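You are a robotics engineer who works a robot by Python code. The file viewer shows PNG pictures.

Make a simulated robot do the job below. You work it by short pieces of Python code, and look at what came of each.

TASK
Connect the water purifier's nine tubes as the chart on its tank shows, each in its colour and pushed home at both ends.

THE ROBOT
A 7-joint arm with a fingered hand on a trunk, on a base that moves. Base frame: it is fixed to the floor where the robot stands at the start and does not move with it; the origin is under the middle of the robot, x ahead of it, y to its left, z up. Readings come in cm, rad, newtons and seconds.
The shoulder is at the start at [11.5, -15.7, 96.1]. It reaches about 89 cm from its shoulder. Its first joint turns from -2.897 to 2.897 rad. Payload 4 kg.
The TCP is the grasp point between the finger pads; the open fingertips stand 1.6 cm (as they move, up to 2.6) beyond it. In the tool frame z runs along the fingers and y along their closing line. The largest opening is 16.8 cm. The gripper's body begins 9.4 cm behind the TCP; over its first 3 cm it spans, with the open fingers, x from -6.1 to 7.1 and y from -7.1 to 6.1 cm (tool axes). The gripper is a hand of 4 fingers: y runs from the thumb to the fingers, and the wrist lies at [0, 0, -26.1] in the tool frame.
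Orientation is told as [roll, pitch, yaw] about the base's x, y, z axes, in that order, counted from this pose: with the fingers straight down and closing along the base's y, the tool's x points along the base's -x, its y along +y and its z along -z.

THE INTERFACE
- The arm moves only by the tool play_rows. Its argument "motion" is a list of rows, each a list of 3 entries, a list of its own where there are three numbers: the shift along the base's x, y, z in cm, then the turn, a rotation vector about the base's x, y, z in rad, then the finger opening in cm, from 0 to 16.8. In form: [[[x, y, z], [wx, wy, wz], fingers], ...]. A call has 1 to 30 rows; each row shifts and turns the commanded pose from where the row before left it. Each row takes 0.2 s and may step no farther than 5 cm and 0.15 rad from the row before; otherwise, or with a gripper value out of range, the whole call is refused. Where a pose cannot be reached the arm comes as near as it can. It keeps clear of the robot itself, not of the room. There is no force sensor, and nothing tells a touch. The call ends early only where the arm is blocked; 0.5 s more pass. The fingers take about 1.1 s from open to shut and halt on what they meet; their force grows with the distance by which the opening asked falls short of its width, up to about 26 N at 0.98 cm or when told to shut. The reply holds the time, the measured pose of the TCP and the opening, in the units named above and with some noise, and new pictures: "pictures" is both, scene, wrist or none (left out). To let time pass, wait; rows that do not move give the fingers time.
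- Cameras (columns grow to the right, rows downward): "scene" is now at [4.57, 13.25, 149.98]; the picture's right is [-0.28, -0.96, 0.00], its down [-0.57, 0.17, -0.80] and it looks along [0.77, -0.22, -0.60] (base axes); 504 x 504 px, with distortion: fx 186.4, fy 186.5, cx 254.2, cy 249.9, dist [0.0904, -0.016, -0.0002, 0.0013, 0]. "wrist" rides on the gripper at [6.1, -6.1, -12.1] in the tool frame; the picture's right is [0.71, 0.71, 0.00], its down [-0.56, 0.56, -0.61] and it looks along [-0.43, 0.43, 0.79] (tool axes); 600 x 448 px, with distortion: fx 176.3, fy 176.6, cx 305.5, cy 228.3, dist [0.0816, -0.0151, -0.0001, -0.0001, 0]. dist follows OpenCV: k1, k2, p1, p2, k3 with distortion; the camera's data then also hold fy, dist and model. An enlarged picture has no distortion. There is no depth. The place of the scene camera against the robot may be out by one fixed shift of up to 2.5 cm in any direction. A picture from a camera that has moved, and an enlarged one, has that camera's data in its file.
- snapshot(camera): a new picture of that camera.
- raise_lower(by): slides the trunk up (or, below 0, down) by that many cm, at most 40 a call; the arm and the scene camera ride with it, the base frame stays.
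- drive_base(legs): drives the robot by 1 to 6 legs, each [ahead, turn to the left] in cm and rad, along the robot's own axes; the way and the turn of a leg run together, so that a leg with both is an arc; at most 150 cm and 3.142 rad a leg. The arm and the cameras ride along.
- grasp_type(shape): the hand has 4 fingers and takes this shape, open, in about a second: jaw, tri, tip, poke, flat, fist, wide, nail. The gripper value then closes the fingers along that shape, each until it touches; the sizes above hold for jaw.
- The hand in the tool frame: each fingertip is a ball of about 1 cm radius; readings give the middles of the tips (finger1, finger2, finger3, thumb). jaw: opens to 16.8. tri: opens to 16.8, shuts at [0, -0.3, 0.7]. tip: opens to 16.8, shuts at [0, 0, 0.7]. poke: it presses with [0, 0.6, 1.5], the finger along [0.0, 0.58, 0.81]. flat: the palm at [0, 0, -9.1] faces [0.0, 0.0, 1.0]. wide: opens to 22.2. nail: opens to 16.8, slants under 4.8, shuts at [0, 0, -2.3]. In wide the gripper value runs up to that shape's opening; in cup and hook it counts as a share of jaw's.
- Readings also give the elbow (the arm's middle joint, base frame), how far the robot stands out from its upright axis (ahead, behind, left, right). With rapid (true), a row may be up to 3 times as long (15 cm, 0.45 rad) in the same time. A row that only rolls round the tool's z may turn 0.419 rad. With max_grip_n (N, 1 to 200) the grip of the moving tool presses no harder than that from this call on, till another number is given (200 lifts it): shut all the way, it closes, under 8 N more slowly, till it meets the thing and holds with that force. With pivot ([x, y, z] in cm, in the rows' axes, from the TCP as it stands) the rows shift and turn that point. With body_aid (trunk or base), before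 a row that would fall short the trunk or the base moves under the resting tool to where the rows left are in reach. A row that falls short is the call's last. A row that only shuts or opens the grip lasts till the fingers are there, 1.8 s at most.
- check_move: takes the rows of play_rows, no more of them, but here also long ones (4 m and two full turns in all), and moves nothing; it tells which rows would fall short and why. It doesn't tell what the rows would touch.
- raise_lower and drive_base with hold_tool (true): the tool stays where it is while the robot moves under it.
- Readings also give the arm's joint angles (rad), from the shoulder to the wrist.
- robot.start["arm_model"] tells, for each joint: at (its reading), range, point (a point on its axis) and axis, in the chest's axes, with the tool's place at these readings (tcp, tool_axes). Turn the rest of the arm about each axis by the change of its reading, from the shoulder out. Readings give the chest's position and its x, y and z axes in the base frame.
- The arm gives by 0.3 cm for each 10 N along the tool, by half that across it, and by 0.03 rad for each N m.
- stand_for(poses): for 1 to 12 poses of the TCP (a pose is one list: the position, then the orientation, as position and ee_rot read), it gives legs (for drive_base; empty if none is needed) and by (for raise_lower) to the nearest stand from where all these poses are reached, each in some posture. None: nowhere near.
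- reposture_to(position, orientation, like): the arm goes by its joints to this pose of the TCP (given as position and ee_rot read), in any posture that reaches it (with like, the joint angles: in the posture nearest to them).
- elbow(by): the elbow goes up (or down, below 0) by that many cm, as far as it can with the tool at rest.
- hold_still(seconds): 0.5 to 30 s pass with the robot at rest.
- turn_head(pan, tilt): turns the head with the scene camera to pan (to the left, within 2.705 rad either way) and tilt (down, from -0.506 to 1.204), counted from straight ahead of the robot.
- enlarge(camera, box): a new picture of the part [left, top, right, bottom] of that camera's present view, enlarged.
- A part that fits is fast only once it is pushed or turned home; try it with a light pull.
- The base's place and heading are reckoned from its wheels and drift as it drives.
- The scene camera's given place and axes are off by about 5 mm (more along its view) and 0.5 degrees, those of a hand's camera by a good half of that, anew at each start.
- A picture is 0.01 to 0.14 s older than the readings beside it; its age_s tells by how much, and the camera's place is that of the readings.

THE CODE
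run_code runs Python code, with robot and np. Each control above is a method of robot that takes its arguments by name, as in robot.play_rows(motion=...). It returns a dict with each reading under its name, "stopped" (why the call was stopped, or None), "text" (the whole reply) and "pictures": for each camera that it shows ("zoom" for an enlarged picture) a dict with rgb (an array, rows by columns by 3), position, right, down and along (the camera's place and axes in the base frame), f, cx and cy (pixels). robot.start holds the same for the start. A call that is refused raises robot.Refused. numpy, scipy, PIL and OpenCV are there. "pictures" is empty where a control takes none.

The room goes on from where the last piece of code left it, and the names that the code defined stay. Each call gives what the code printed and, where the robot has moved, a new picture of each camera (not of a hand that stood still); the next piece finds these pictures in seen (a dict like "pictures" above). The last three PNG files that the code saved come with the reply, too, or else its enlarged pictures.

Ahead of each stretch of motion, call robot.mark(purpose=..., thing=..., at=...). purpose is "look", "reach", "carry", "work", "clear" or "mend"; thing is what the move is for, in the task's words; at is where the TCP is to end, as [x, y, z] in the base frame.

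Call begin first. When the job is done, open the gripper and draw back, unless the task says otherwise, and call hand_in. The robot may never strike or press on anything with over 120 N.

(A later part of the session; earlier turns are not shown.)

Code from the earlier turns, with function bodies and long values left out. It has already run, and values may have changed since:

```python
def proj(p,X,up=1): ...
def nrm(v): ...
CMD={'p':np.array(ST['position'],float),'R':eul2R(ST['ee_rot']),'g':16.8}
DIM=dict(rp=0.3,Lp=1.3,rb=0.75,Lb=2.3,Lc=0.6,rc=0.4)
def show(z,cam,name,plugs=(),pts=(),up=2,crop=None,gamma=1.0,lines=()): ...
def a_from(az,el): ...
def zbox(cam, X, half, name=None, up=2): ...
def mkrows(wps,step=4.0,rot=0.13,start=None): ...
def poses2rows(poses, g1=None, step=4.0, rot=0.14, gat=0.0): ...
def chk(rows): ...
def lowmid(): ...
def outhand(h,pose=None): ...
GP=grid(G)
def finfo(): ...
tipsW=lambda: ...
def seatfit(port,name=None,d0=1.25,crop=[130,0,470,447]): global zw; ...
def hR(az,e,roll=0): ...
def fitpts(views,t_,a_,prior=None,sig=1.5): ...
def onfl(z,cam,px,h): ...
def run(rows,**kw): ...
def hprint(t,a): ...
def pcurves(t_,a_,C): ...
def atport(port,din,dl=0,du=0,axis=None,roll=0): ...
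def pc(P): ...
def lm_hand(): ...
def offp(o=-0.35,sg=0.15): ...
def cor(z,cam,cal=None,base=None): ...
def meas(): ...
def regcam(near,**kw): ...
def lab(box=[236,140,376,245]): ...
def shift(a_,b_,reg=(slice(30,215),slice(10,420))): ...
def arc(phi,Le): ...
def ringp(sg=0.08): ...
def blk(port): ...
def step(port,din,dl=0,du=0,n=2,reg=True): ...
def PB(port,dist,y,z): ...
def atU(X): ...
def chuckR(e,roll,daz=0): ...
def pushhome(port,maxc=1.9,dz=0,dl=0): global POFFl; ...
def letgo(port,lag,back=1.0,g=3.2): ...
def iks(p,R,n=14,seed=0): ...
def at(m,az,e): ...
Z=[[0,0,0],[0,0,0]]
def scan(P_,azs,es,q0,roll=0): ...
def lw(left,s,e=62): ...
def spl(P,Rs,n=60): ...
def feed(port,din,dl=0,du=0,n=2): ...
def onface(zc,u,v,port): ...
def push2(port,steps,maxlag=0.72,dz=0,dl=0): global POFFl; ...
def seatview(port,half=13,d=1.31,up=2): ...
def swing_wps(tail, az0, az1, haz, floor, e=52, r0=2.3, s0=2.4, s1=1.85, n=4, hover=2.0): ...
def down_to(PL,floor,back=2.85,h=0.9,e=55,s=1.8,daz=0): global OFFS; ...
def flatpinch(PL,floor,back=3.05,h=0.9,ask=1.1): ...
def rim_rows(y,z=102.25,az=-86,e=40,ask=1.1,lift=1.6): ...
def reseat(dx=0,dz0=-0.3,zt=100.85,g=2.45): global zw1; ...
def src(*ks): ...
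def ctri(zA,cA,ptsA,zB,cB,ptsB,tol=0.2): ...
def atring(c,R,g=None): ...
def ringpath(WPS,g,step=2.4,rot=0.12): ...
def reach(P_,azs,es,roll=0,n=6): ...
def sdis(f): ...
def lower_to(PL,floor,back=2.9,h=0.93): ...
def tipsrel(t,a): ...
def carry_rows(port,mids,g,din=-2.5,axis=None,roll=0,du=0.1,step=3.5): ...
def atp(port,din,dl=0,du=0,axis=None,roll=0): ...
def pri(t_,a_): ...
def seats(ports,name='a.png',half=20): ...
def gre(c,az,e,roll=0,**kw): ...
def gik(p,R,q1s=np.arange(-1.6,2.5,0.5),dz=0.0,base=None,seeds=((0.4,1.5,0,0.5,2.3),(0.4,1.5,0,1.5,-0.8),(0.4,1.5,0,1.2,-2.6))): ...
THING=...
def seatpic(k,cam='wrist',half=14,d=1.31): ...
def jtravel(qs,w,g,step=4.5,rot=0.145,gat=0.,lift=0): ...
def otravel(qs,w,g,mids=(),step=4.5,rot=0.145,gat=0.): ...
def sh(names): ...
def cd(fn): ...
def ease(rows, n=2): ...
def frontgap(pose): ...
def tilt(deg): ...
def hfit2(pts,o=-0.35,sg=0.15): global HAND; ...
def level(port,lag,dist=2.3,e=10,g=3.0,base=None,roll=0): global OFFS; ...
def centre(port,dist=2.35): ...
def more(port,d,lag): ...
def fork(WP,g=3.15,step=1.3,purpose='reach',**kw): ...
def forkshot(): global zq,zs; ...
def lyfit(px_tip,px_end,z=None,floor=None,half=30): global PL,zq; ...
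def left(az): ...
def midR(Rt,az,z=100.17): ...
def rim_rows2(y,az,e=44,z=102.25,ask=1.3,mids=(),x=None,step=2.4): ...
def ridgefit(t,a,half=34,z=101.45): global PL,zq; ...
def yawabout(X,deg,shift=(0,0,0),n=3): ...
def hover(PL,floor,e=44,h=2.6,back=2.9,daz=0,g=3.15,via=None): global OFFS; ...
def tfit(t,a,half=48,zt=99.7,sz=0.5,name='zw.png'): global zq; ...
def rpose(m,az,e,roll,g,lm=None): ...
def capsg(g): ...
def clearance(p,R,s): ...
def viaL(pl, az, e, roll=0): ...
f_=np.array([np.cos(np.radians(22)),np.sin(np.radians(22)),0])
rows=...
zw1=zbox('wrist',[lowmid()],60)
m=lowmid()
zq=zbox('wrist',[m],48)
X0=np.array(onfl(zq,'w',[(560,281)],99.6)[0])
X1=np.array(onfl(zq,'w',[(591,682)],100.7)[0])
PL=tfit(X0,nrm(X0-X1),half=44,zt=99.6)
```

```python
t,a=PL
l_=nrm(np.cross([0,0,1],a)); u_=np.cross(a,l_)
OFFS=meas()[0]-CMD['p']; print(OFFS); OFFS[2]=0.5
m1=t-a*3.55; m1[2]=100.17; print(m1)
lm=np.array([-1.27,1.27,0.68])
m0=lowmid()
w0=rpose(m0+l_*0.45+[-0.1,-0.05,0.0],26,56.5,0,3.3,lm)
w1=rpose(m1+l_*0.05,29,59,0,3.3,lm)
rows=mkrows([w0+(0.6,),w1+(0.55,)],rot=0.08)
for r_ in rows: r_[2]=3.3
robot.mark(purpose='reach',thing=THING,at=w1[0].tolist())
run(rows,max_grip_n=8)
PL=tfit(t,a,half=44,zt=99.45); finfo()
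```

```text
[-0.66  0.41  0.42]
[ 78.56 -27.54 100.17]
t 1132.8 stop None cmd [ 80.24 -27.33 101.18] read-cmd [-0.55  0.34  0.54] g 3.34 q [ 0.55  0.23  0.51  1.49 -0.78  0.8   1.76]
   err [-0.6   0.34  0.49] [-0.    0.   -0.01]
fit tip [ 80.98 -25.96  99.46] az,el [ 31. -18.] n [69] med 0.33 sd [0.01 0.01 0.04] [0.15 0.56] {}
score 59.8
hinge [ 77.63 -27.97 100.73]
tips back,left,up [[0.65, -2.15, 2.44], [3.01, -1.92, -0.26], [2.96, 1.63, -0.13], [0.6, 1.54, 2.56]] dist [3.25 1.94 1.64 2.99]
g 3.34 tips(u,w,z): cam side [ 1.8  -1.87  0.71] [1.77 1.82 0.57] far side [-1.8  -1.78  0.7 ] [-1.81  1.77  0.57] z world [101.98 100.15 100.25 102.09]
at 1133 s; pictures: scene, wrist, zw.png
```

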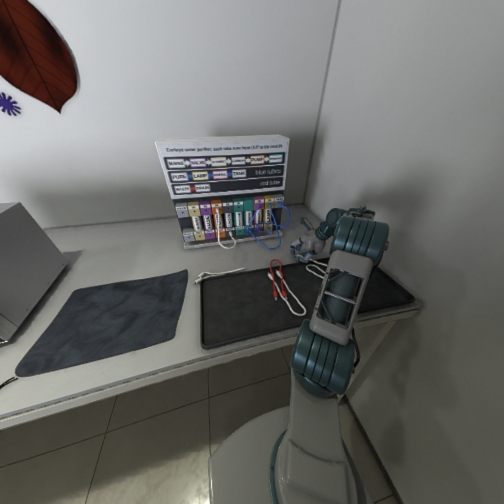

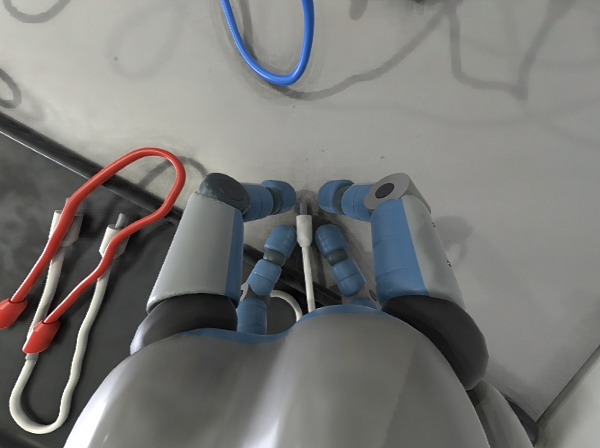

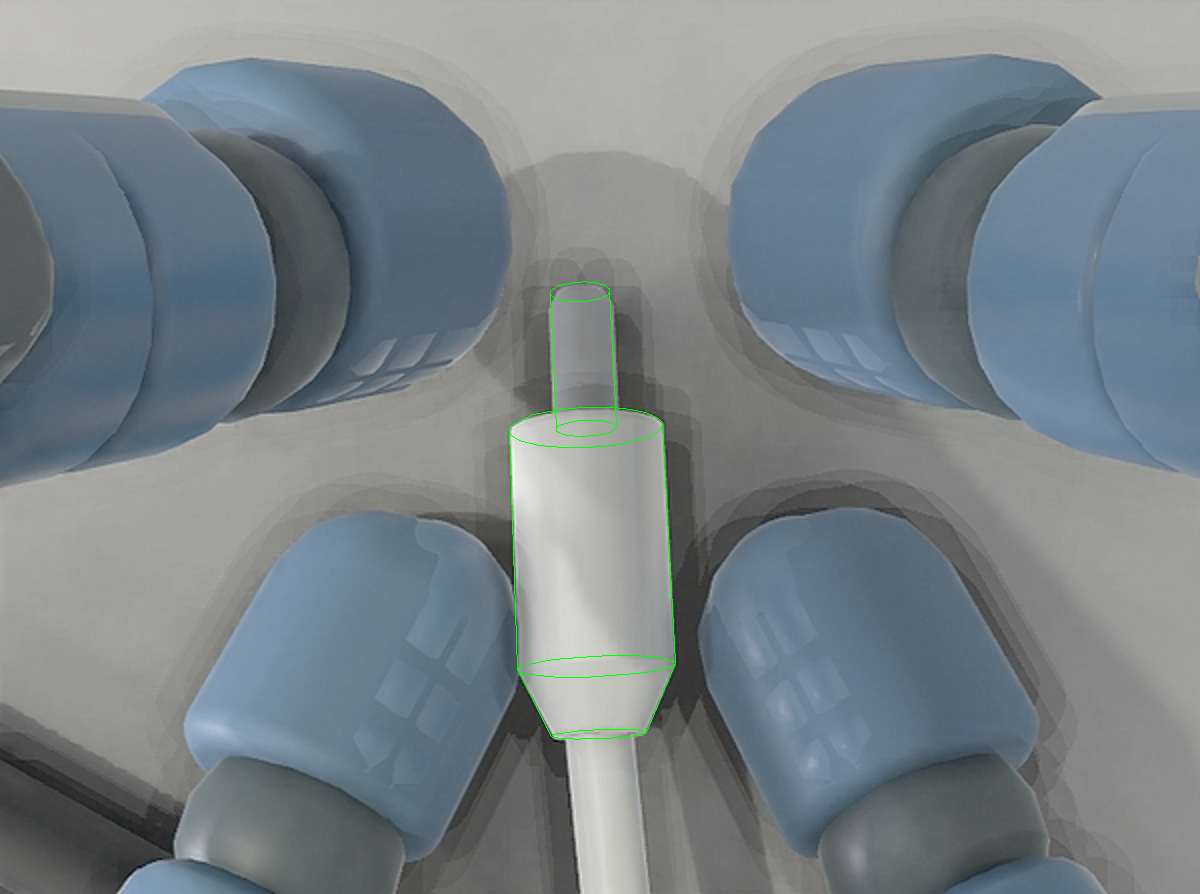

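```python
t,a=PL
ah=nrm(a*[1,1,0]); l_=nrm(np.cross([0,0,1],a))
lm=lm_hand(); m0=lowmid(); OFFS=meas()[0]-CMD['p']
w0=rpose(m0+l_*0.25-ah*0.2+[0,0,0.03],29.5,60,0,3.3,lm)
w1=rpose(m0+l_*0.25-ah*0.75+[0,0,0.03],30,62,0,3.3,lm)
rows=mkrows([w0+(0.6,),w1+(0.6,)],rot=0.08)
robot.mark(purpose='reach',thing=THING,at=w1[0].tolist())
run(rows,max_grip_n=8)
PL=tfit(t,a,half=44,zt=99.45); finfo()
```

```text
t 1133.7 stop None cmd [ 79.51 -27.44 101.15] read-cmd [-0.5  0.2  0.5] g 3.27 q [ 0.54  0.22  0.52  1.44 -0.77  0.87  1.77]
   err [-0.4   0.31  0.47] [ 0.01  0.01 -0.01]
fit tip [ 80.97 -25.77  99.32] az,el [ 33.1 -18. ] n [72] med 0.38 sd [0.01 0.01 0.04] [0.16 0.58] {}
score 62.1
hinge [ 77.69 -27.91 100.59]
tips back,left,up [[1.25, -2.12, 2.21], [3.84, -1.83, -0.3], [3.49, 1.67, -0.11], [1.15, 1.57, 2.4]] dist [3.06 1.85 1.67 2.86]
g 3.27 tips(u,w,z): cam side [ 1.8  -1.87  0.71] [1.77 1.82 0.57] far side [-1.81 -1.81  0.6 ] [-1.66  1.7   0.64] z world [101.8  100.22 100.29 101.95]
at 1134 s; pictures: scene, wrist, zw.png
```

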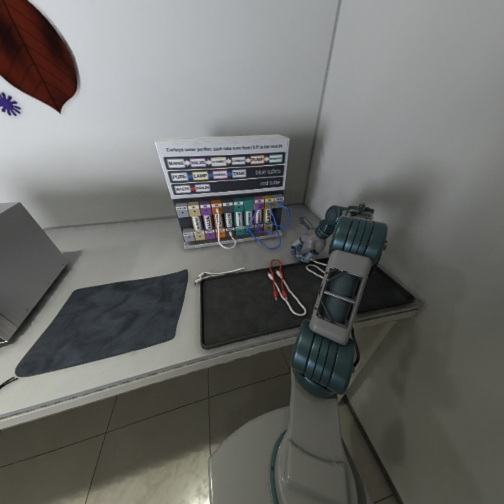

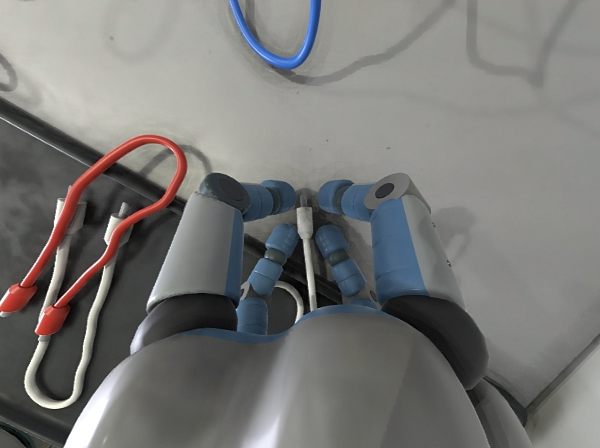

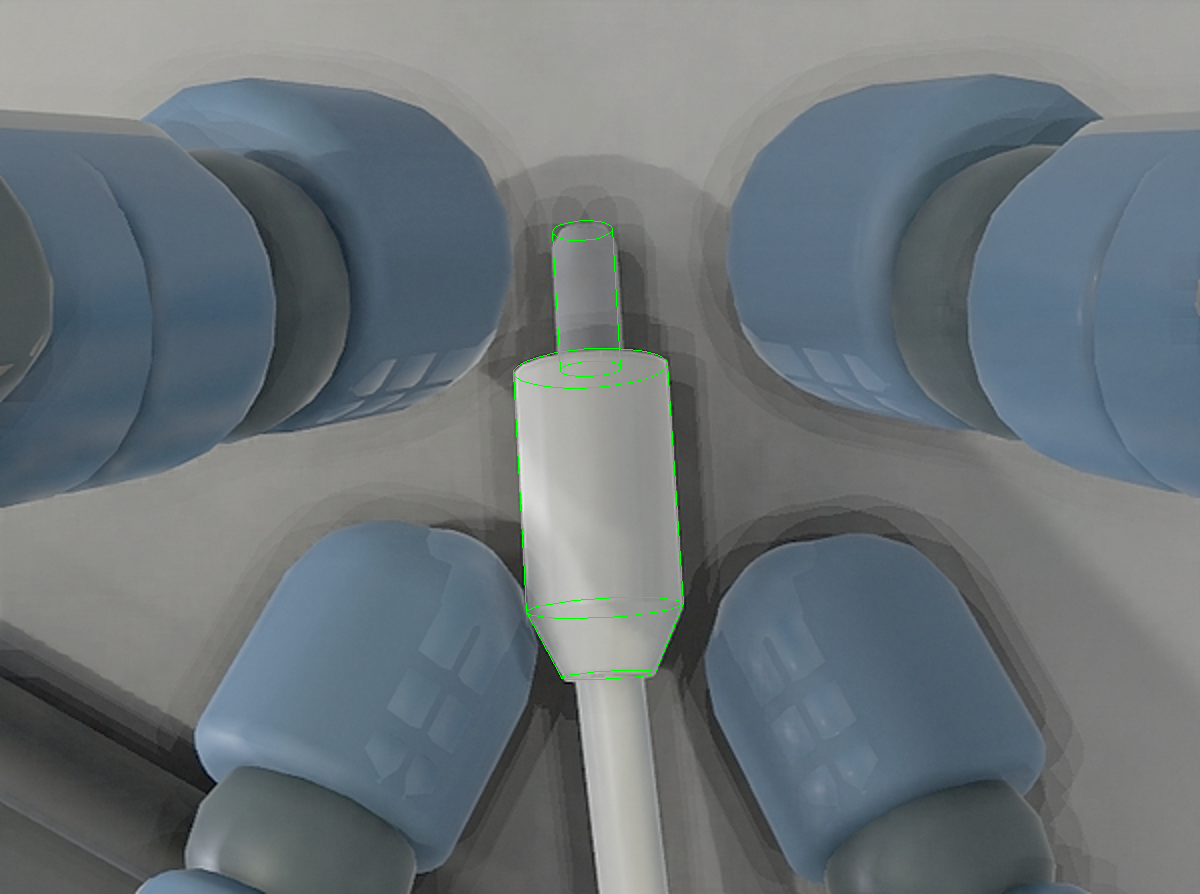

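```python
t,a=PL
ah=nrm(a*[1,1,0])
run([[(ah*0.08+[0,0,-0.2]).tolist(),[0,0,0],3.0],[(ah*0.04+[0,0,-0.2]).tolist(),[0,0,0],2.5],Z+[2.0],Z+[1.5]],max_grip_n=8)
finfo()
PL=tfit(t,a,half=44,zt=99.45)
```

```text
t 1140.8 stop None cmd [ 79.61 -27.37 100.75] read-cmd [-0.58  0.31  0.63] g 1.95 q [ 0.54  0.22  0.52  1.45 -0.76  0.86  1.76]
   err [-0.45  0.27  0.51] [ 0.01  0.01 -0.01]
g 1.95 tips(u,w,z): cam side [ 0.67 -0.69  0.15] [0.95 0.97 0.35] far side [-1.28 -1.28  0.54] [-1.04  1.01  0.51] z world [101.43 100.17 100.32 101.4 ]
fit tip [ 81.7  -26.07 100.79] az,el [ 28.6 -25.8] n [26] med 0.44 sd [0.02 0.01 0.19] [0.65 1.26] {}
score 19.8
hinge [ 78.45 -27.84 102.58]
tips back,left,up [[2.13, -0.37, -0.32], [2.96, -0.98, -2.12], [2.88, 1.32, -1.91], [1.82, 1.29, -0.21]] dist [0.49 2.34 2.32 1.3 ]
at 1141 s; pictures: scene, wrist, zw.png
```

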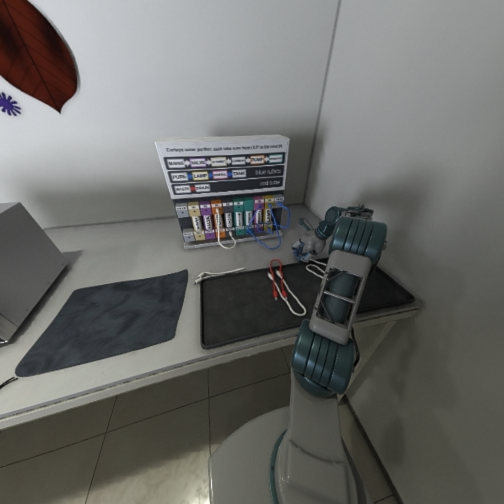

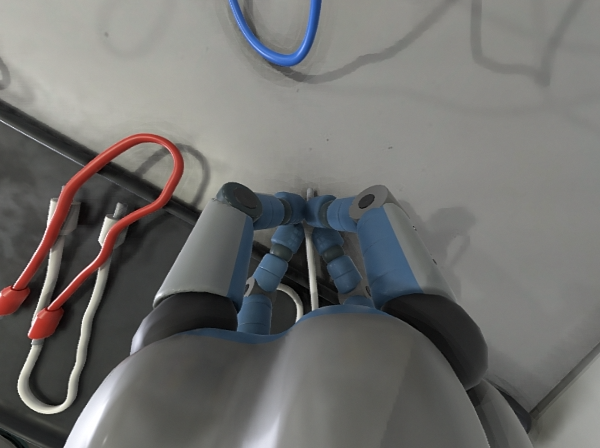

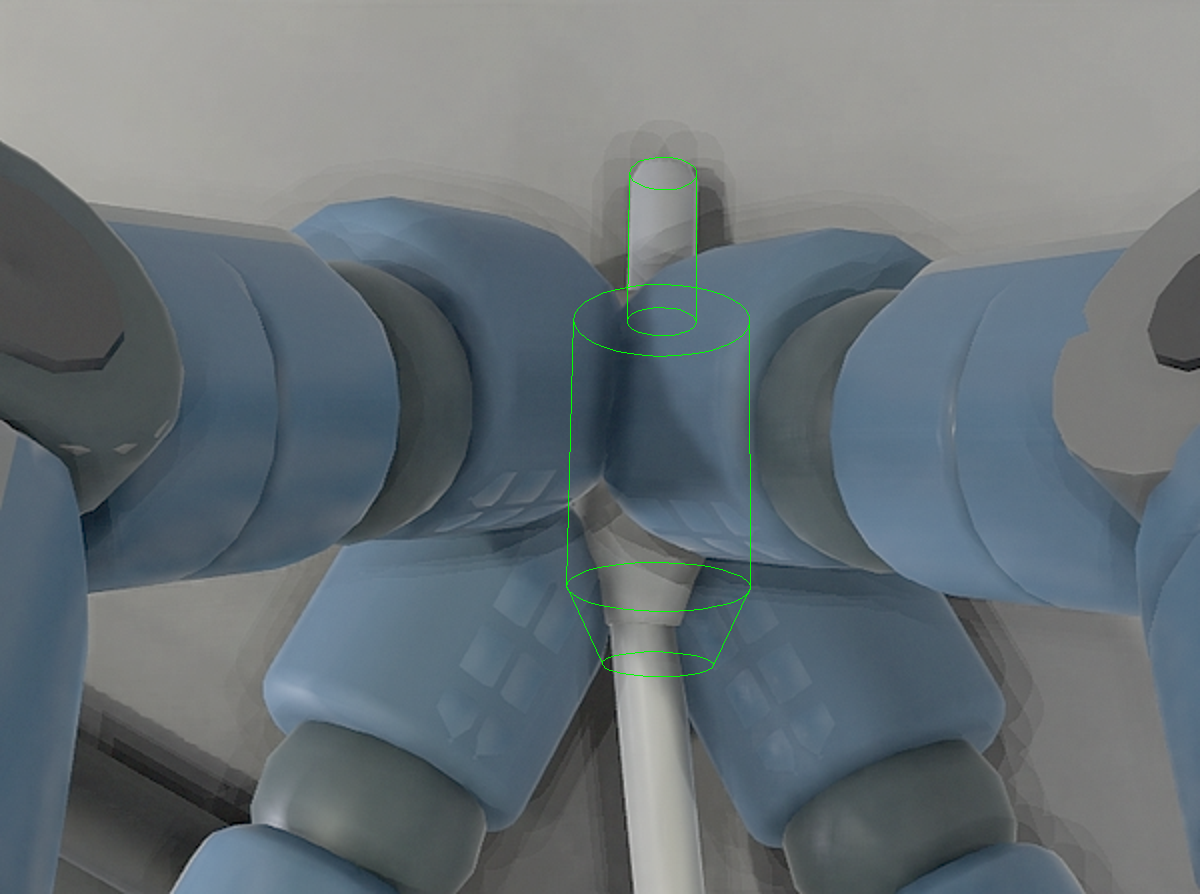

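```python
cd(fitpts); print(DIM); cd(step); cd(seatfit); cd(regcam)
```

```text
fitpts: prior sig views tuple3 <fn> make_function set_function_attribute8 ->f; least_squares f np .r_ t_ azel a_ call1 tuple2 [] None list0 (0.1, 0.1, 0.1, 0.03, 0.03) list_extend1 ('diff_step', 'x_scale') call4 ->s, s; .x ->x; np .sqrt np .diag np .linalg .pinv s .jac .T s .jac @ call1 call1 call1 ->sd; print 'fit' x None 3 binary_slice np .degrees x 3 None binary_slice call1 .round 1 call1 'res' s .fun .round 1 call1 'sd' sd None 3 binary_slice np .degrees sd 3 None binary_slice call1 call8 ; x None 3 binary_slice a_from x 3 5 binary_slice call0 tuple2 return_value
   f: x None 3 binary_slice a_from x 3 5 binary_slice call0 ->A, T; list0 ->res; views get_iter for_iter138 unpack_sequence3 ->z, cam; ->pts; cor z, cam call2 ->zc; pcurves T, A zc 'position' [] call3 ->cv; pts get_iter for_iter100 unpack_sequence2 ->n, q; res .append min cv, n [] get_iter c swap2 list0 swap2 get_iter for_iter49 ->c; pdist proj zc, c 2 call3 np .array q float call2 call2 list_append2 jump_backward51 end_for ; swap2 ->c; abs ('key',) call2 sig / call1 ; jump_backward102 end_for ; jump_backward140 end_for ; prior to_bool pop_jump_if_false20 res list prior T, A call2 call1 += ->res; np .array res call1 return_value swap2 ; swap2 ->c; reraise0
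{'rp': 0.275, 'Lp': 1.31, 'rb': 0.702, 'Lb': 2.2, 'Lc': 0.6, 'rc': 0.42}
step: pmove din, dl du, n True ('n', 'quiet') call5 ; reg to_bool pop_jump_if_false11 regcam port False ('verbose',) call2 pop_jump_if_not_none10 keepreg call0 ; tiperr port call1 ->e_; print 'tip' e_ .round 2 call1 'lag' meas call0 0 [] CMD 'p' [] - .round 2 call1 'g' ST 'gripper_width' [] call6 ; e_ return_value
seatfit: zbox 'wrist' GP port [] NV call0 4 * - GP port [] list2 28 call3 ->zw; fitplug zw 'w' caps_now 0.15 call1 tuple3 list1 list1 portplug port d0 call2 list_extend1 call6 port tuple1 <fn> make_function set_function_attribute8 (0.2, 0.1, 0.07) False ('prior', 'rngs', 'verbose') const_key_map3 call1 unpack_sequence2 ->tp, ap; tp GP port [] - NV call0 @ ->d; print port 'depth' round d 2 call2 'gap' round 1.31 d - 2 call2 call5 ; name to_bool pop_jump_if_false29 show zw 'w' name, tp ap tuple2 list1 GP port [] list1 0.6 crop ('pts', 'gamma', 'crop') call7 ; d return_value
   <lambda>: np .r_ np .cross t_ GP port [] - a_ call2 0.01 / a_ NV call0 - 0.01 / tuple2 [] return_value
regcam: robot .snapshot 'wrist' ('camera',) call1 'pictures' [] 'wrist' [] ->s; list POFF call1 get_iter for_iter86 ->k; np .linalg .norm np .array k call1 s 'position' [] - call1 0.15 bool(<) pop_jump_if_true2 jump_backward65 POFF .pop k call1 ; jump_backward88 end_for ; _regcam near tuple1 map0 kw dict_merge1 call1 return_value
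at 1141 s; pictures: none, as the robot has not moved
```

```python
cv=pcurves(PL[0],PL[1],cor(zq,'w')['position']); print({k:len(v) for k,v in cv.items()})
zw1=zq
show(zq,'w','a.png',gamma=0.5,up=4,crop=[250,50,420,380])
print(zq['rgb'].shape)
```

```text
{'tip': 1, 'front': 1, 'rear': 1, 'end': 1, 'side': 2, 'pin': 2, 'cone': 2, 'endf': 1}
(447, 600, 3)
at 1141 s; pictures: a.png
```

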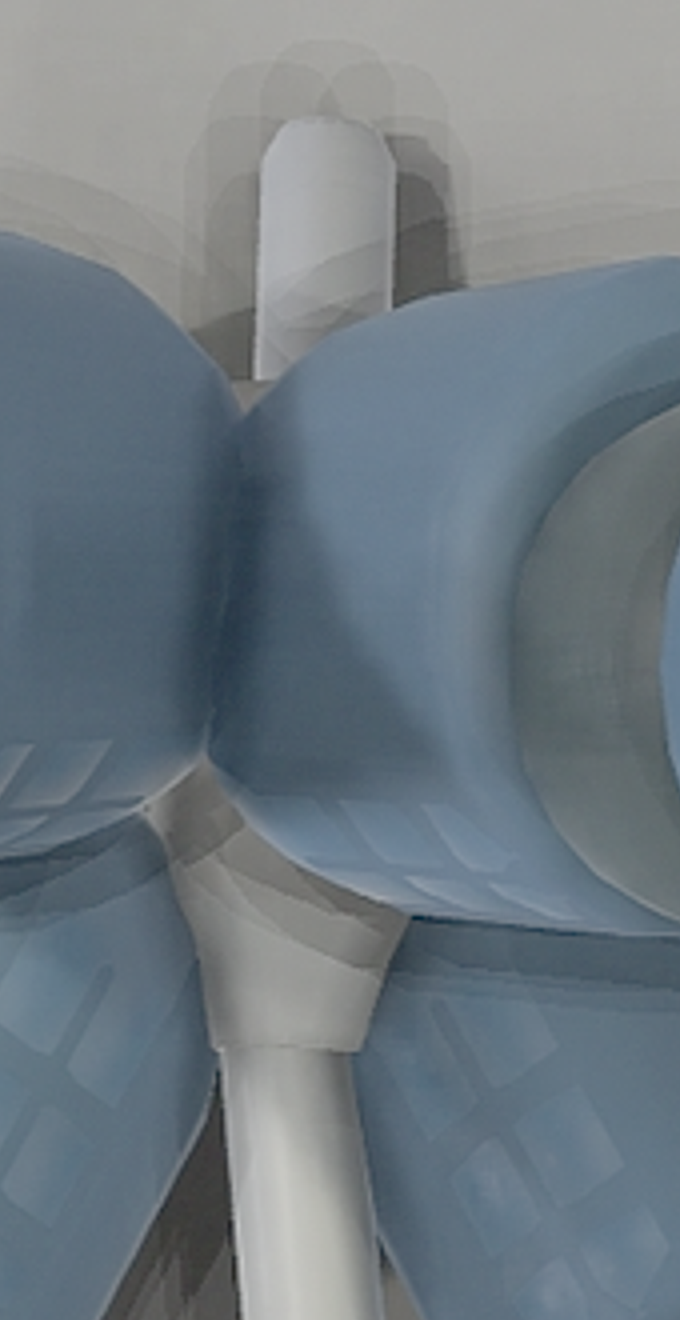

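```python
pts=[('pin',(631,190)),('pin',(627.5,283)),('pin',(697.5,190)),('pin',(695,252)),('tip',(664,157.5)),('front',(622.5,290)),('end',(645,625)),('cone',(607.5,620)),('cone',(681,620))]
t0=np.array([81.7,-25.6,99.5]); a0=a_from(np.radians(30),np.radians(-18))
DIM['rp']=0.3
t,a=fitpts([(zw1,'w',pts)],t0,a0,prior=lambda t_,a_:[(t_[2]-99.5)/0.3])
DIM['rp']=0.275
HAND=hprint(t,a); tipsrel(t,a)
show(zw1,'w','zw.png',[(t,a)],gamma=0.55)
```

```text
fit [ 81.9  -26.01  99.24] [26.7 -8.3] res [ 0.2 -0.5  0.4 -0.   2.  -3.8  5.4 -4.4  4.1 -0.9] sd [0.01 0.01 0.07] [0.21 1.3 ]
back 3.82 left 0.10 up 0.46 tip uwz [ 1.65 -0.41  3.14] theta 53.9 lat -2.7
tips back,left,up [[2.54, -0.4, 1.84], [3.85, -1.05, 0.38], [3.79, 1.24, 0.54], [2.27, 1.27, 1.85]] dist [1.88 1.12 1.36 2.25]
at 1141 s; pictures: zw.png
```

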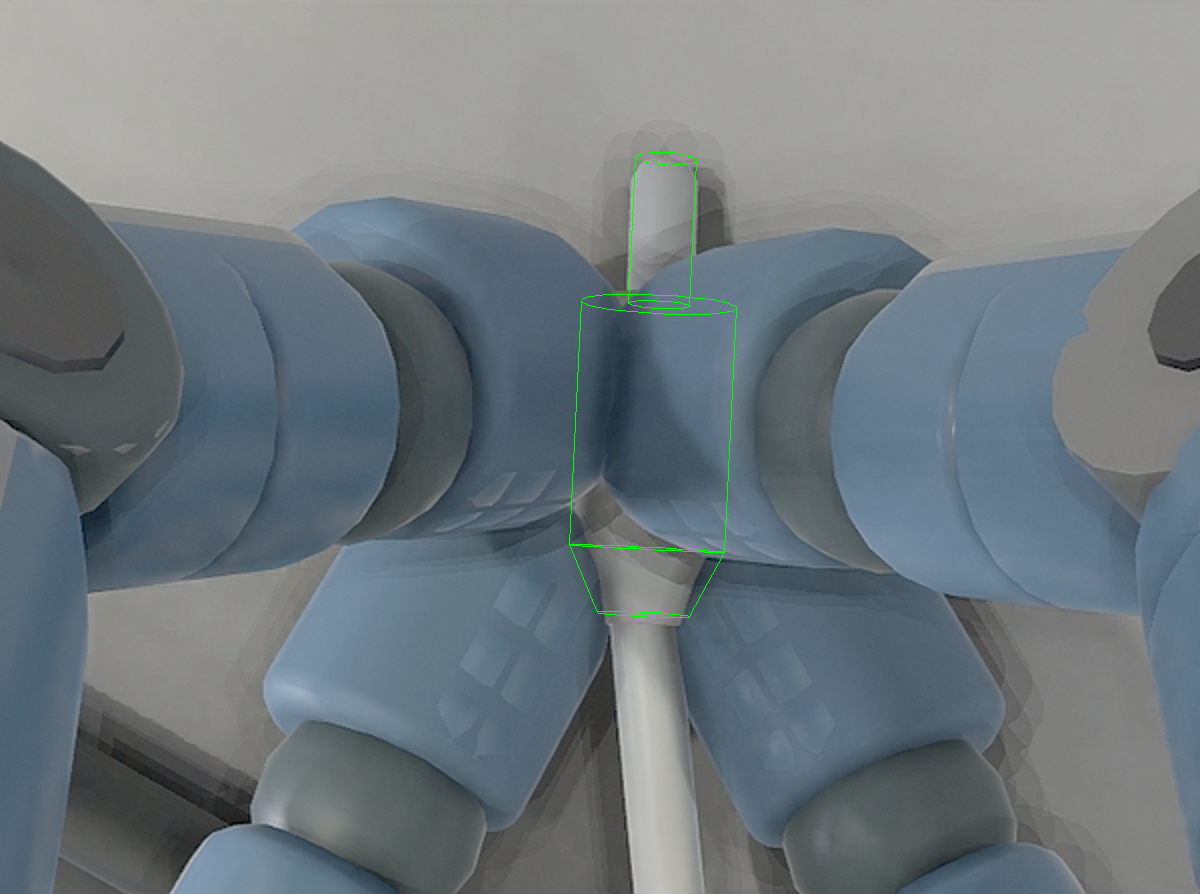

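```python
pts=[('pin',(631,190)),('pin',(627.5,283)),('pin',(697.5,190)),('pin',(695,252)),('tip',(664,157.5)),('front',(622.5,290)),('end',(645,625))]
DIM['rp']=0.3
def pri(t_,a_):
    zc=cor(zw1,'w'); q=proj(zc,np.array([t_-a_*4.11]),2)[0]
    return [(t_[2]-99.45)/0.15,(q[0]-645)/1.5]
for el in (-3,-18):
    t,a=fitpts([(zw1,'w',pts)],t0,a_from(np.radians(30),np.radians(el)),prior=pri)
    HAND=hprint(t,a); tipsrel(t,a)
DIM['rp']=0.275
show(zw1,'w','zw.png',[(t,a)],gamma=0.55)
zs=zbox('scene',[t-a*3],12); show(zs,'s','a.png',[(t,a)],gamma=0.6)
```

```text
fit [ 81.84 -26.04  99.55] [ 26.9 -16.3] res [-0.4 -0.9  0.6  0.6 -0.1 -0.4  0.5  0.7  0.1] sd [0.02 0.01 0.07] [0.24 1.47]
back 3.69 left 0.10 up -0.35 tip uwz [ 1.73 -0.4   2.84] theta 45.9 lat -2.5
tips back,left,up [[2.61, -0.4, 1.19], [3.72, -1.05, -0.44], [3.67, 1.25, -0.26], [2.35, 1.27, 1.24]] dist [1.26 1.14 1.28 1.78]
fit [ 81.84 -26.04  99.55] [ 26.9 -16.3] res [-0.4 -0.9  0.6  0.6 -0.1 -0.4  0.5  0.7  0.1] sd [0.02 0.01 0.07] [0.24 1.47]
back 3.69 left 0.10 up -0.35 tip uwz [ 1.73 -0.4   2.84] theta 45.9 lat -2.5
tips back,left,up [[2.61, -0.4, 1.19], [3.72, -1.05, -0.44], [3.67, 1.25, -0.26], [2.35, 1.27, 1.24]] dist [1.26 1.14 1.28 1.78]
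at 1141 s; pictures: zw.png, a.png
```

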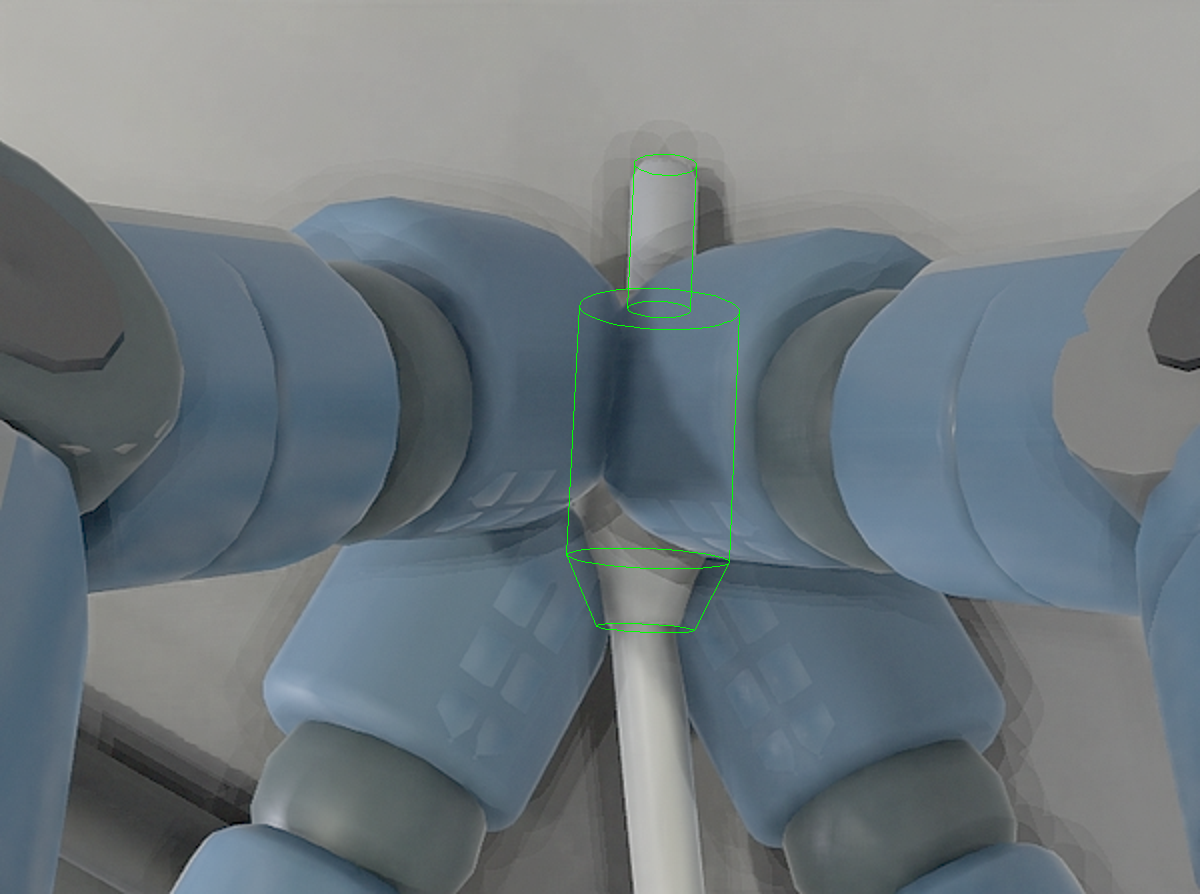

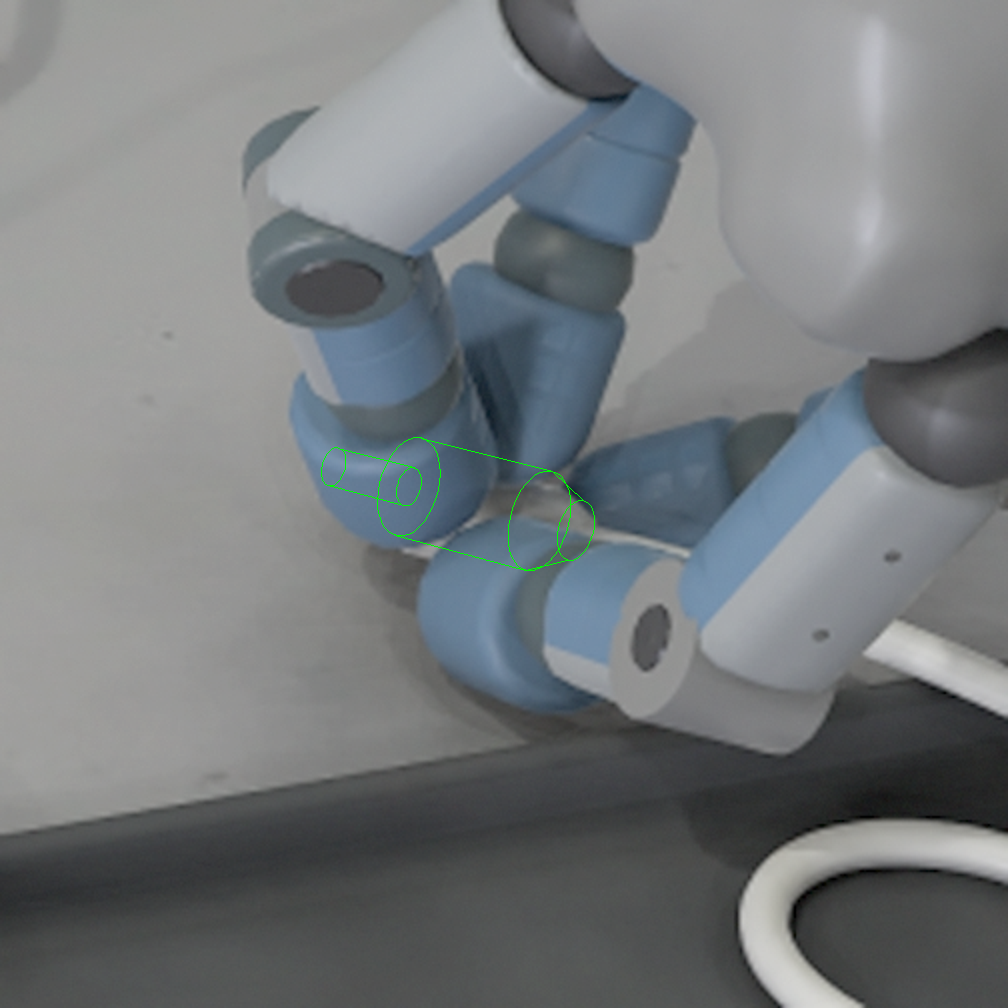

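```python
lm=lm_hand(); m0=lowmid(); OFFS=meas()[0]-CMD['p']
w0=rpose(m0+[0.1,0.05,0.5],30,59,0,0.7,lm)
w1=rpose(m0+[0.3,0.2,3.0],30,52,0,0.7,lm)
rows=mkrows([w0+(0.6,),w1+(1.3,)],rot=0.08)
for r_ in rows: r_[2]=0.7
robot.mark(purpose='carry',thing=THING,at=w1[0].tolist())
run(rows,max_grip_n=14)
finfo()
zw1=zbox('wrist',[lowmid()+nrm(PL[1]*[1,1,0])*1.5],36); show(zw1,'w','zw.png',gamma=0.55)
```

```text
t 1142.0 stop None cmd [ 79.74 -27.25 103.87] read-cmd [-0.54  0.22  0.53] g 1.75 q [ 0.6   0.25  0.49  1.49 -0.94  0.74  1.81]
   err [-0.46  0.45  0.47] [ 0.01  0.01 -0.01]
g 1.75 tips(u,w,z): cam side [ 0.59 -0.56  0.2 ] [0.81 0.79 0.23] far side [-1.19 -1.19  0.58] [-1.03  1.1   0.61] z world [104.53 103.13 103.23 104.65]
at 1143 s; pictures: scene, wrist, zw.png
```

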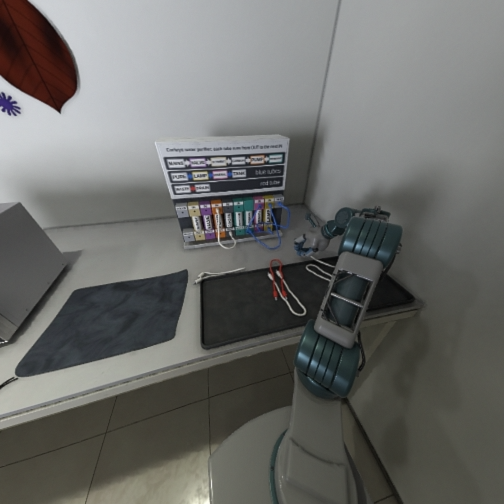

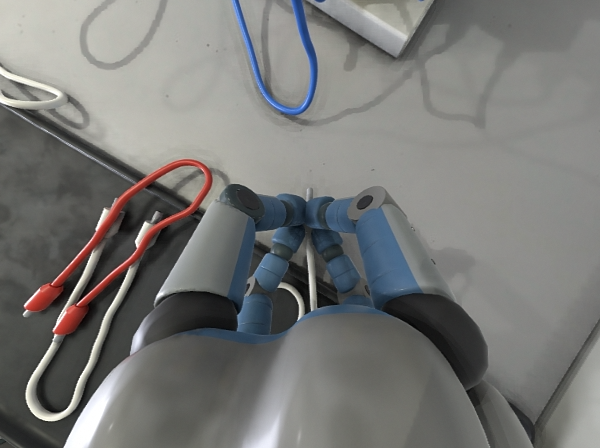

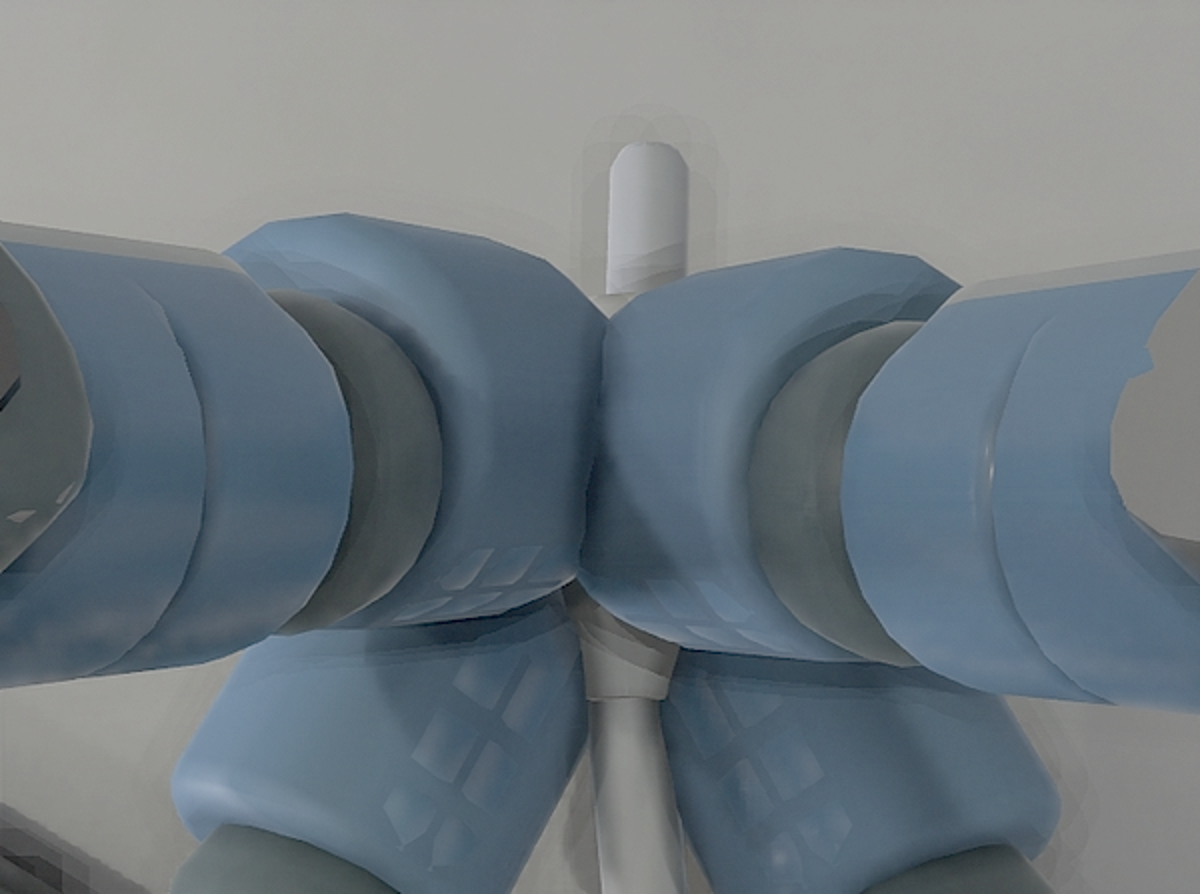

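```python
def hfit3(pts,endpx,o=-0.3,sg=0.2):
    global HAND
    DIM['rp']=0.3
    base=offp(o,sg)
    def pri(t_,a_):
        q=proj(cor(zw1,'w'),np.array([t_-a_*4.11]),2)[0]
        return [base(t_,a_)[0],(q[0]-endpx)/2.0]
    t,a=fitpts([(zw1,'w',pts)],*outhand(HAND),prior=pri)
    DIM['rp']=0.275
    HAND=hprint(t,a); tipsrel(t,a)
    return t,a
pts=[('pin',(610,175)),('pin',(607,285)),('pin',(688,175)),('pin',(687,270)),('tip',(648,141)),('front',(605,294)),('end',(627,699))]
t,a=hfit3(pts,627)
show(zw1,'w','zw.png',[(t,a)],gamma=0.55)
cd(frontgap)
for port in ('B3','T5'):
    w=atport(port,0.8)
    o=gik(w[0]+OFFS,w[1])
    print(port,GP[port],w[0],o[0] if o else 'x')
    try: print(frontgap(port))
    except Exception as ex: print(ex)
```

```text
fit [ 82.2  -25.56 102.93] [27.  -9.3] res [-0.7 -2.   2.   0.3  0.1 -0.7  0.6 -0.3  0.4] sd [0.02 0.01 0.06] [0.24 1.04]
back 3.67 left 0.17 up -0.35 tip uwz [ 1.65 -0.36  3.02] theta 43.1 lat -2.4
tips back,left,up [[2.78, -0.32, 1.15], [3.68, -0.98, -0.4], [3.65, 1.32, -0.3], [2.66, 1.04, 1.3]] dist [1.2  1.06 1.35 1.66]
frontgap: pose 0 [] OFFS + pose 1 [] ->R_, p_; handcaps ST 'fingertips' [] p_, R_ 0.0 call4 ->c; list0 ->o; c get_iter for_iter104 unpack_sequence3 ->A, B; ->r_; A, B tuple2 get_iter for_iter91 ->X, o; .append round float X GP port [] - unary_negative NV call0 @ r_ - call1 2 call2 round float X 2 [] call1 1 call2 tuple2 call1 ; jump_backward93 end_for ; jump_backward106 end_for ; p_, R_ np .array list0 (6.1, -6.1, -12.1) list_extend1 call1 @ + ->cam; print sorted set o call1 call1 None 5 binary_slice 'cam gap' cam GP port [] - unary_negative NV call0 @ .round 1 call1 cam 2 [] .round 1 call1 call4 ; return_const0
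B3 [ 99.72   6.66 106.16] [ 97.64   6.67 106.52] (0.6427544270781373, array([-0.6 ,  0.7 ,  0.54,  1.38, -0.11,  0.4 ,  2.36]))
ufunc 'add' did not contain a loop with signature matching types (dtype('<U1'), dtype('float64')) -> None
T5 [ 99.35  -3.33 119.16] [ 97.27  -3.32 119.52] (0.593345046593809, array([ 0.4 , -0.45,  0.42,  1.11,  0.02,  0.79,  2.41]))
ufunc 'add' did not contain a loop with signature matching types (dtype('<U1'), dtype('float64')) -> None
at 1145 s; pictures: zw.png
```

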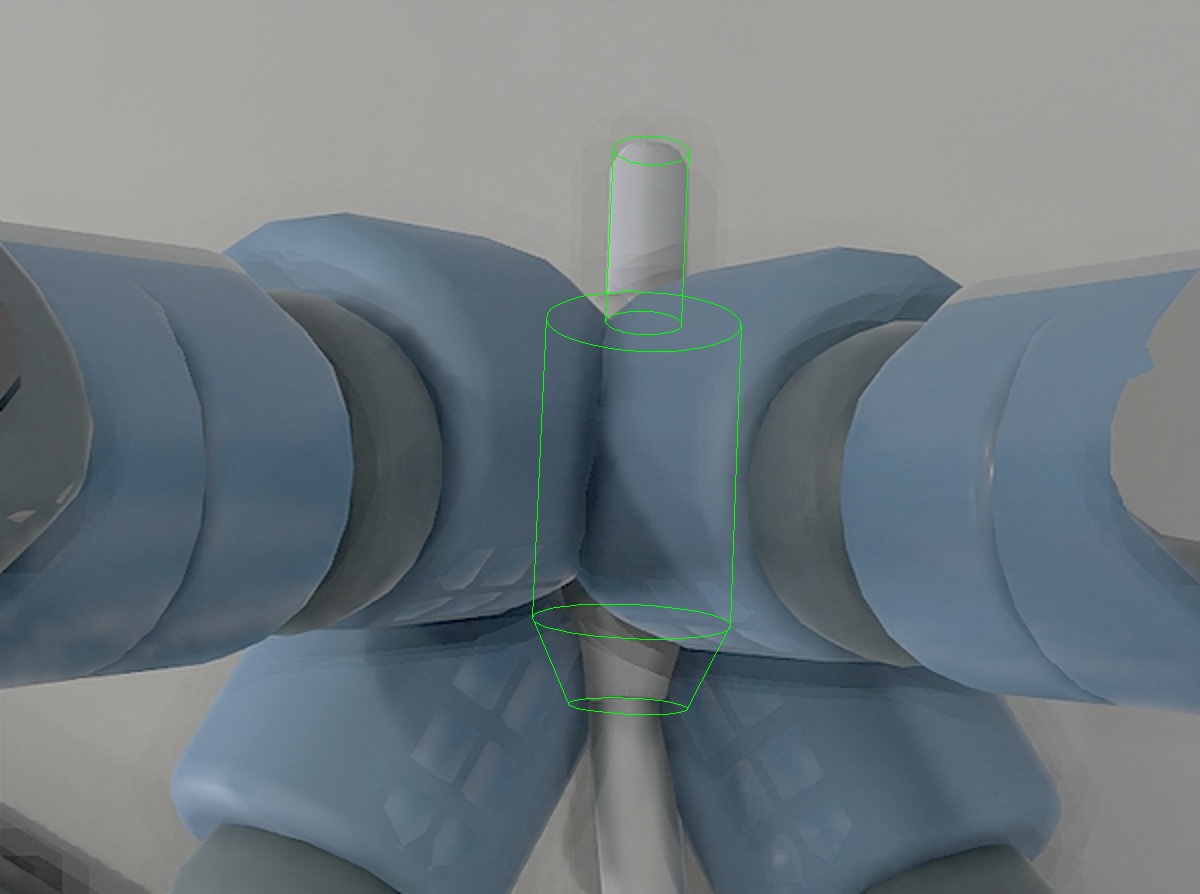

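```python
def gopath(WP,g,step=4.0,rot=0.12,easein=True,ez=1):
    P=[CMD['p'].copy()]+[np.array(w[0],float) for w in WP]; Rs=[CMD['R']]+[hR(w[1],w[2]) if len(w)==3 else w[1] for w in WP]
    rows=poses2rows(spl(P,Rs),None,step=step,rot=rot)
    if easein:
        d,r_,_=rows[0]
        rows=[[(np.array(d)*f).tolist(),(np.array(r_)*f).tolist(),g] for f in (0.35,0.65)]+rows[1:]
    if ez: rows=ease(rows,ez)
    for r_ in rows: r_[2]=g
    c=chk(rows)
    return rows,'every row' in c['text']
WP=[((77.5,-30.5,112),26,43),((74,-34,124),22,33),((73,-33,136),18,24),((73,-28,144),15,18)]
for w in WP: print(gre(w[0],w[1],w[2]))
rows,ok=gopath(WP,0.7,step=3.2)
print(ok,len(rows))
```

```text
0.44 [1.4, -0.7, 0.6, 1.1, -1.0, 0.7, 2.2] n4
0.01 [1.4, -0.5, 0.7, 0.6, -1.5, 0.6, 2.7] n1
x
x
17 rows: would fall short: row 9, 10, 11, 13 (row 9: joint 5 at its end (1 is at the shoulder); short by 2.1 cm and 0.035 rad; no clear posture reaches the last pose from here; it does with the tool turned by [0.07, -0.262, 0.0] rad about 
False 17
at 1147 s; pictures: scene, wrist
```

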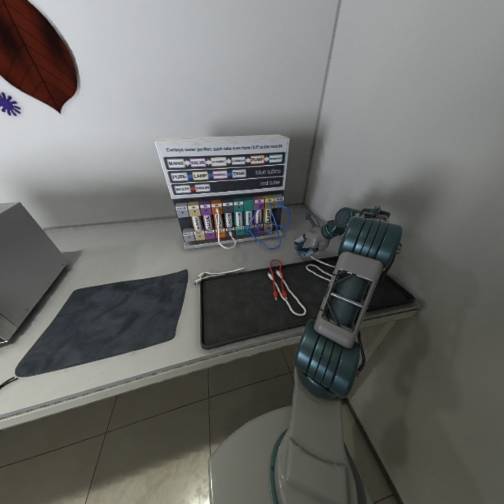

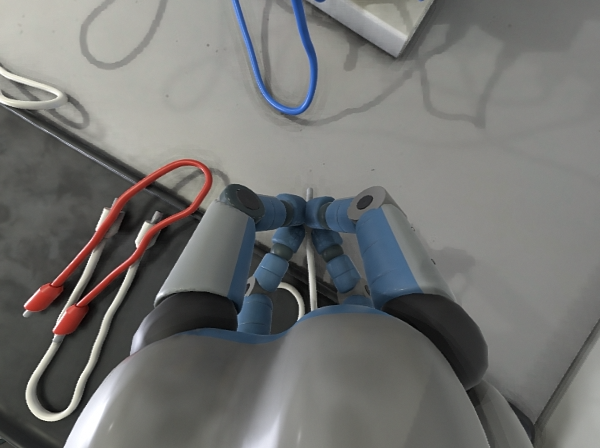

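```python
for WP in ([((77.5,-30.5,112),16,43),((75,-33,124),0,33),((74,-32,136),-8,24),((74,-28,144),-8,18)],):
    for w in WP: print(gre(w[0],w[1],w[2]))
    rows,ok=gopath(WP,0.7,step=3.2)
    print(ok,len(rows))
for p_,az_ in (((76,0,145),10),((82,20,145),25),((88,36,143),40),((88,36,140),40),((86,32,130),40),((83,24,118),30)):
    print(p_,[gre(p_,az_,e_) for e_ in (5,15,25)])
```

```text
0.72 [1.4, -0.8, 0.4, 1.4, -0.7, 0.6, 2.1] n7
0.69 [1.4, -0.8, 0.1, 1.5, -0.6, 0.5, 2.3] n6
0.54 [1.4, -0.9, -0.0, 1.3, -0.4, 0.6, 2.5] n5
0.51 [1.4, -1.0, -0.0, 1.1, -0.3, 0.7, 2.5] n5
17 rows: every row is in reach
True 17
(76, 0, 145) ['0.74 [0.9, -1.4, -0.3, 1.6, 0.4, 0.3, 2.3] n8', '0.83 [0.9, -1.4, -0.2, 1.4, 0.4, 0.7, 2.2] n6', '0.70 [0.9, -1.5, 0.0, 0.8, 0.8, 1.0, 1.9] n2']
(82, 20, 145) ['0.74 [0.9, -1.6, 0.2, 1.0, 0.3, 0.4, 2.3] n5', '0.76 [0.4, -1.0, 0.0, 1.1, 0.3, 0.7, 2.2] n3', '0.38 [-0.1, -0.1, 0.0, 0.9, -0.4, 1.0, 2.6] n2']
(88, 36, 143) ['0.63 [0.4, -1.0, 0.5, 0.7, -0.0, 0.5, 2.4] n5', '0.49 [-0.1, -0.3, 0.4, 0.7, -0.3, 0.7, 2.5] n2', 'x']
(88, 36, 140) ['0.64 [0.4, -1.0, 0.4, 0.9, -0.0, 0.3, 2.4] n7', '0.56 [-0.1, -0.3, 0.3, 1.0, -0.3, 0.6, 2.4] n4', 'x']
(86, 32, 130) ['0.79 [-0.6, 0.6, 0.1, 1.8, -0.7, -0.1, 2.2] n9', '0.72 [-0.6, 0.6, 0.1, 1.6, -0.6, 0.2, 2.3] n8', '0.63 [0.4, -1.0, 0.3, 1.1, -0.1, 0.5, 2.4] n6']
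(83, 24, 118) ['0.56 [-1.1, 1.4, 0.3, 2.0, -0.9, -0.4, 1.8] n10', '0.66 [-1.1, 1.4, 0.2, 1.9, -0.8, -0.1, 2.0] n10', '0.81 [-1.1, 1.3, 0.2, 1.8, -0.7, 0.1, 2.1] n11']
at 1149 s; pictures: scene, wrist
```

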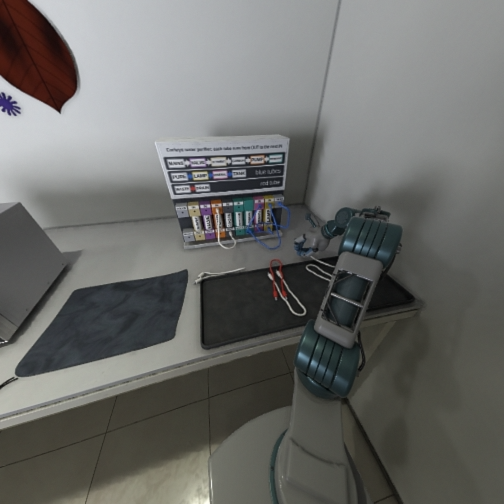

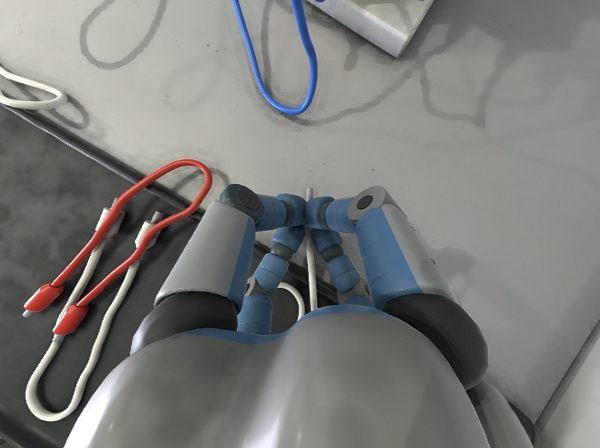

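```python
rows,ok=gopath([((77.5,-30.5,112),16,43),((75,-33,126),-1,32)],0.7,step=3.0)
if ok:
    robot.mark(purpose='carry',thing=THING,at=[75,-33,126])
    run(rows,max_grip_n=14); finfo()
    z=robot.enlarge(camera='scene',box=[280,190,420,330])['pictures']['zoom']
    show(z,'s','a.png',gamma=0.6)
```

```text
11 rows: every row is in reach
t 1153.8 stop None cmd [ 75. -33. 126.] read-cmd [-0.58  0.2   0.62] g 1.78 q [ 0.7   0.38  0.    1.57 -1.05  0.56  2.37]
   err [-0.66  0.33  0.44] [ 0.01  0.01 -0.01]
g 1.78 tips(u,w,z): cam side [ 0.59 -0.56  0.2 ] [0.81 0.79 0.23] far side [-1.19 -1.19  0.58] [-1.03  1.1   0.61] z world [126.81 125.1  125.24 126.99]
at 1154 s; pictures: scene, wrist, a.png
```

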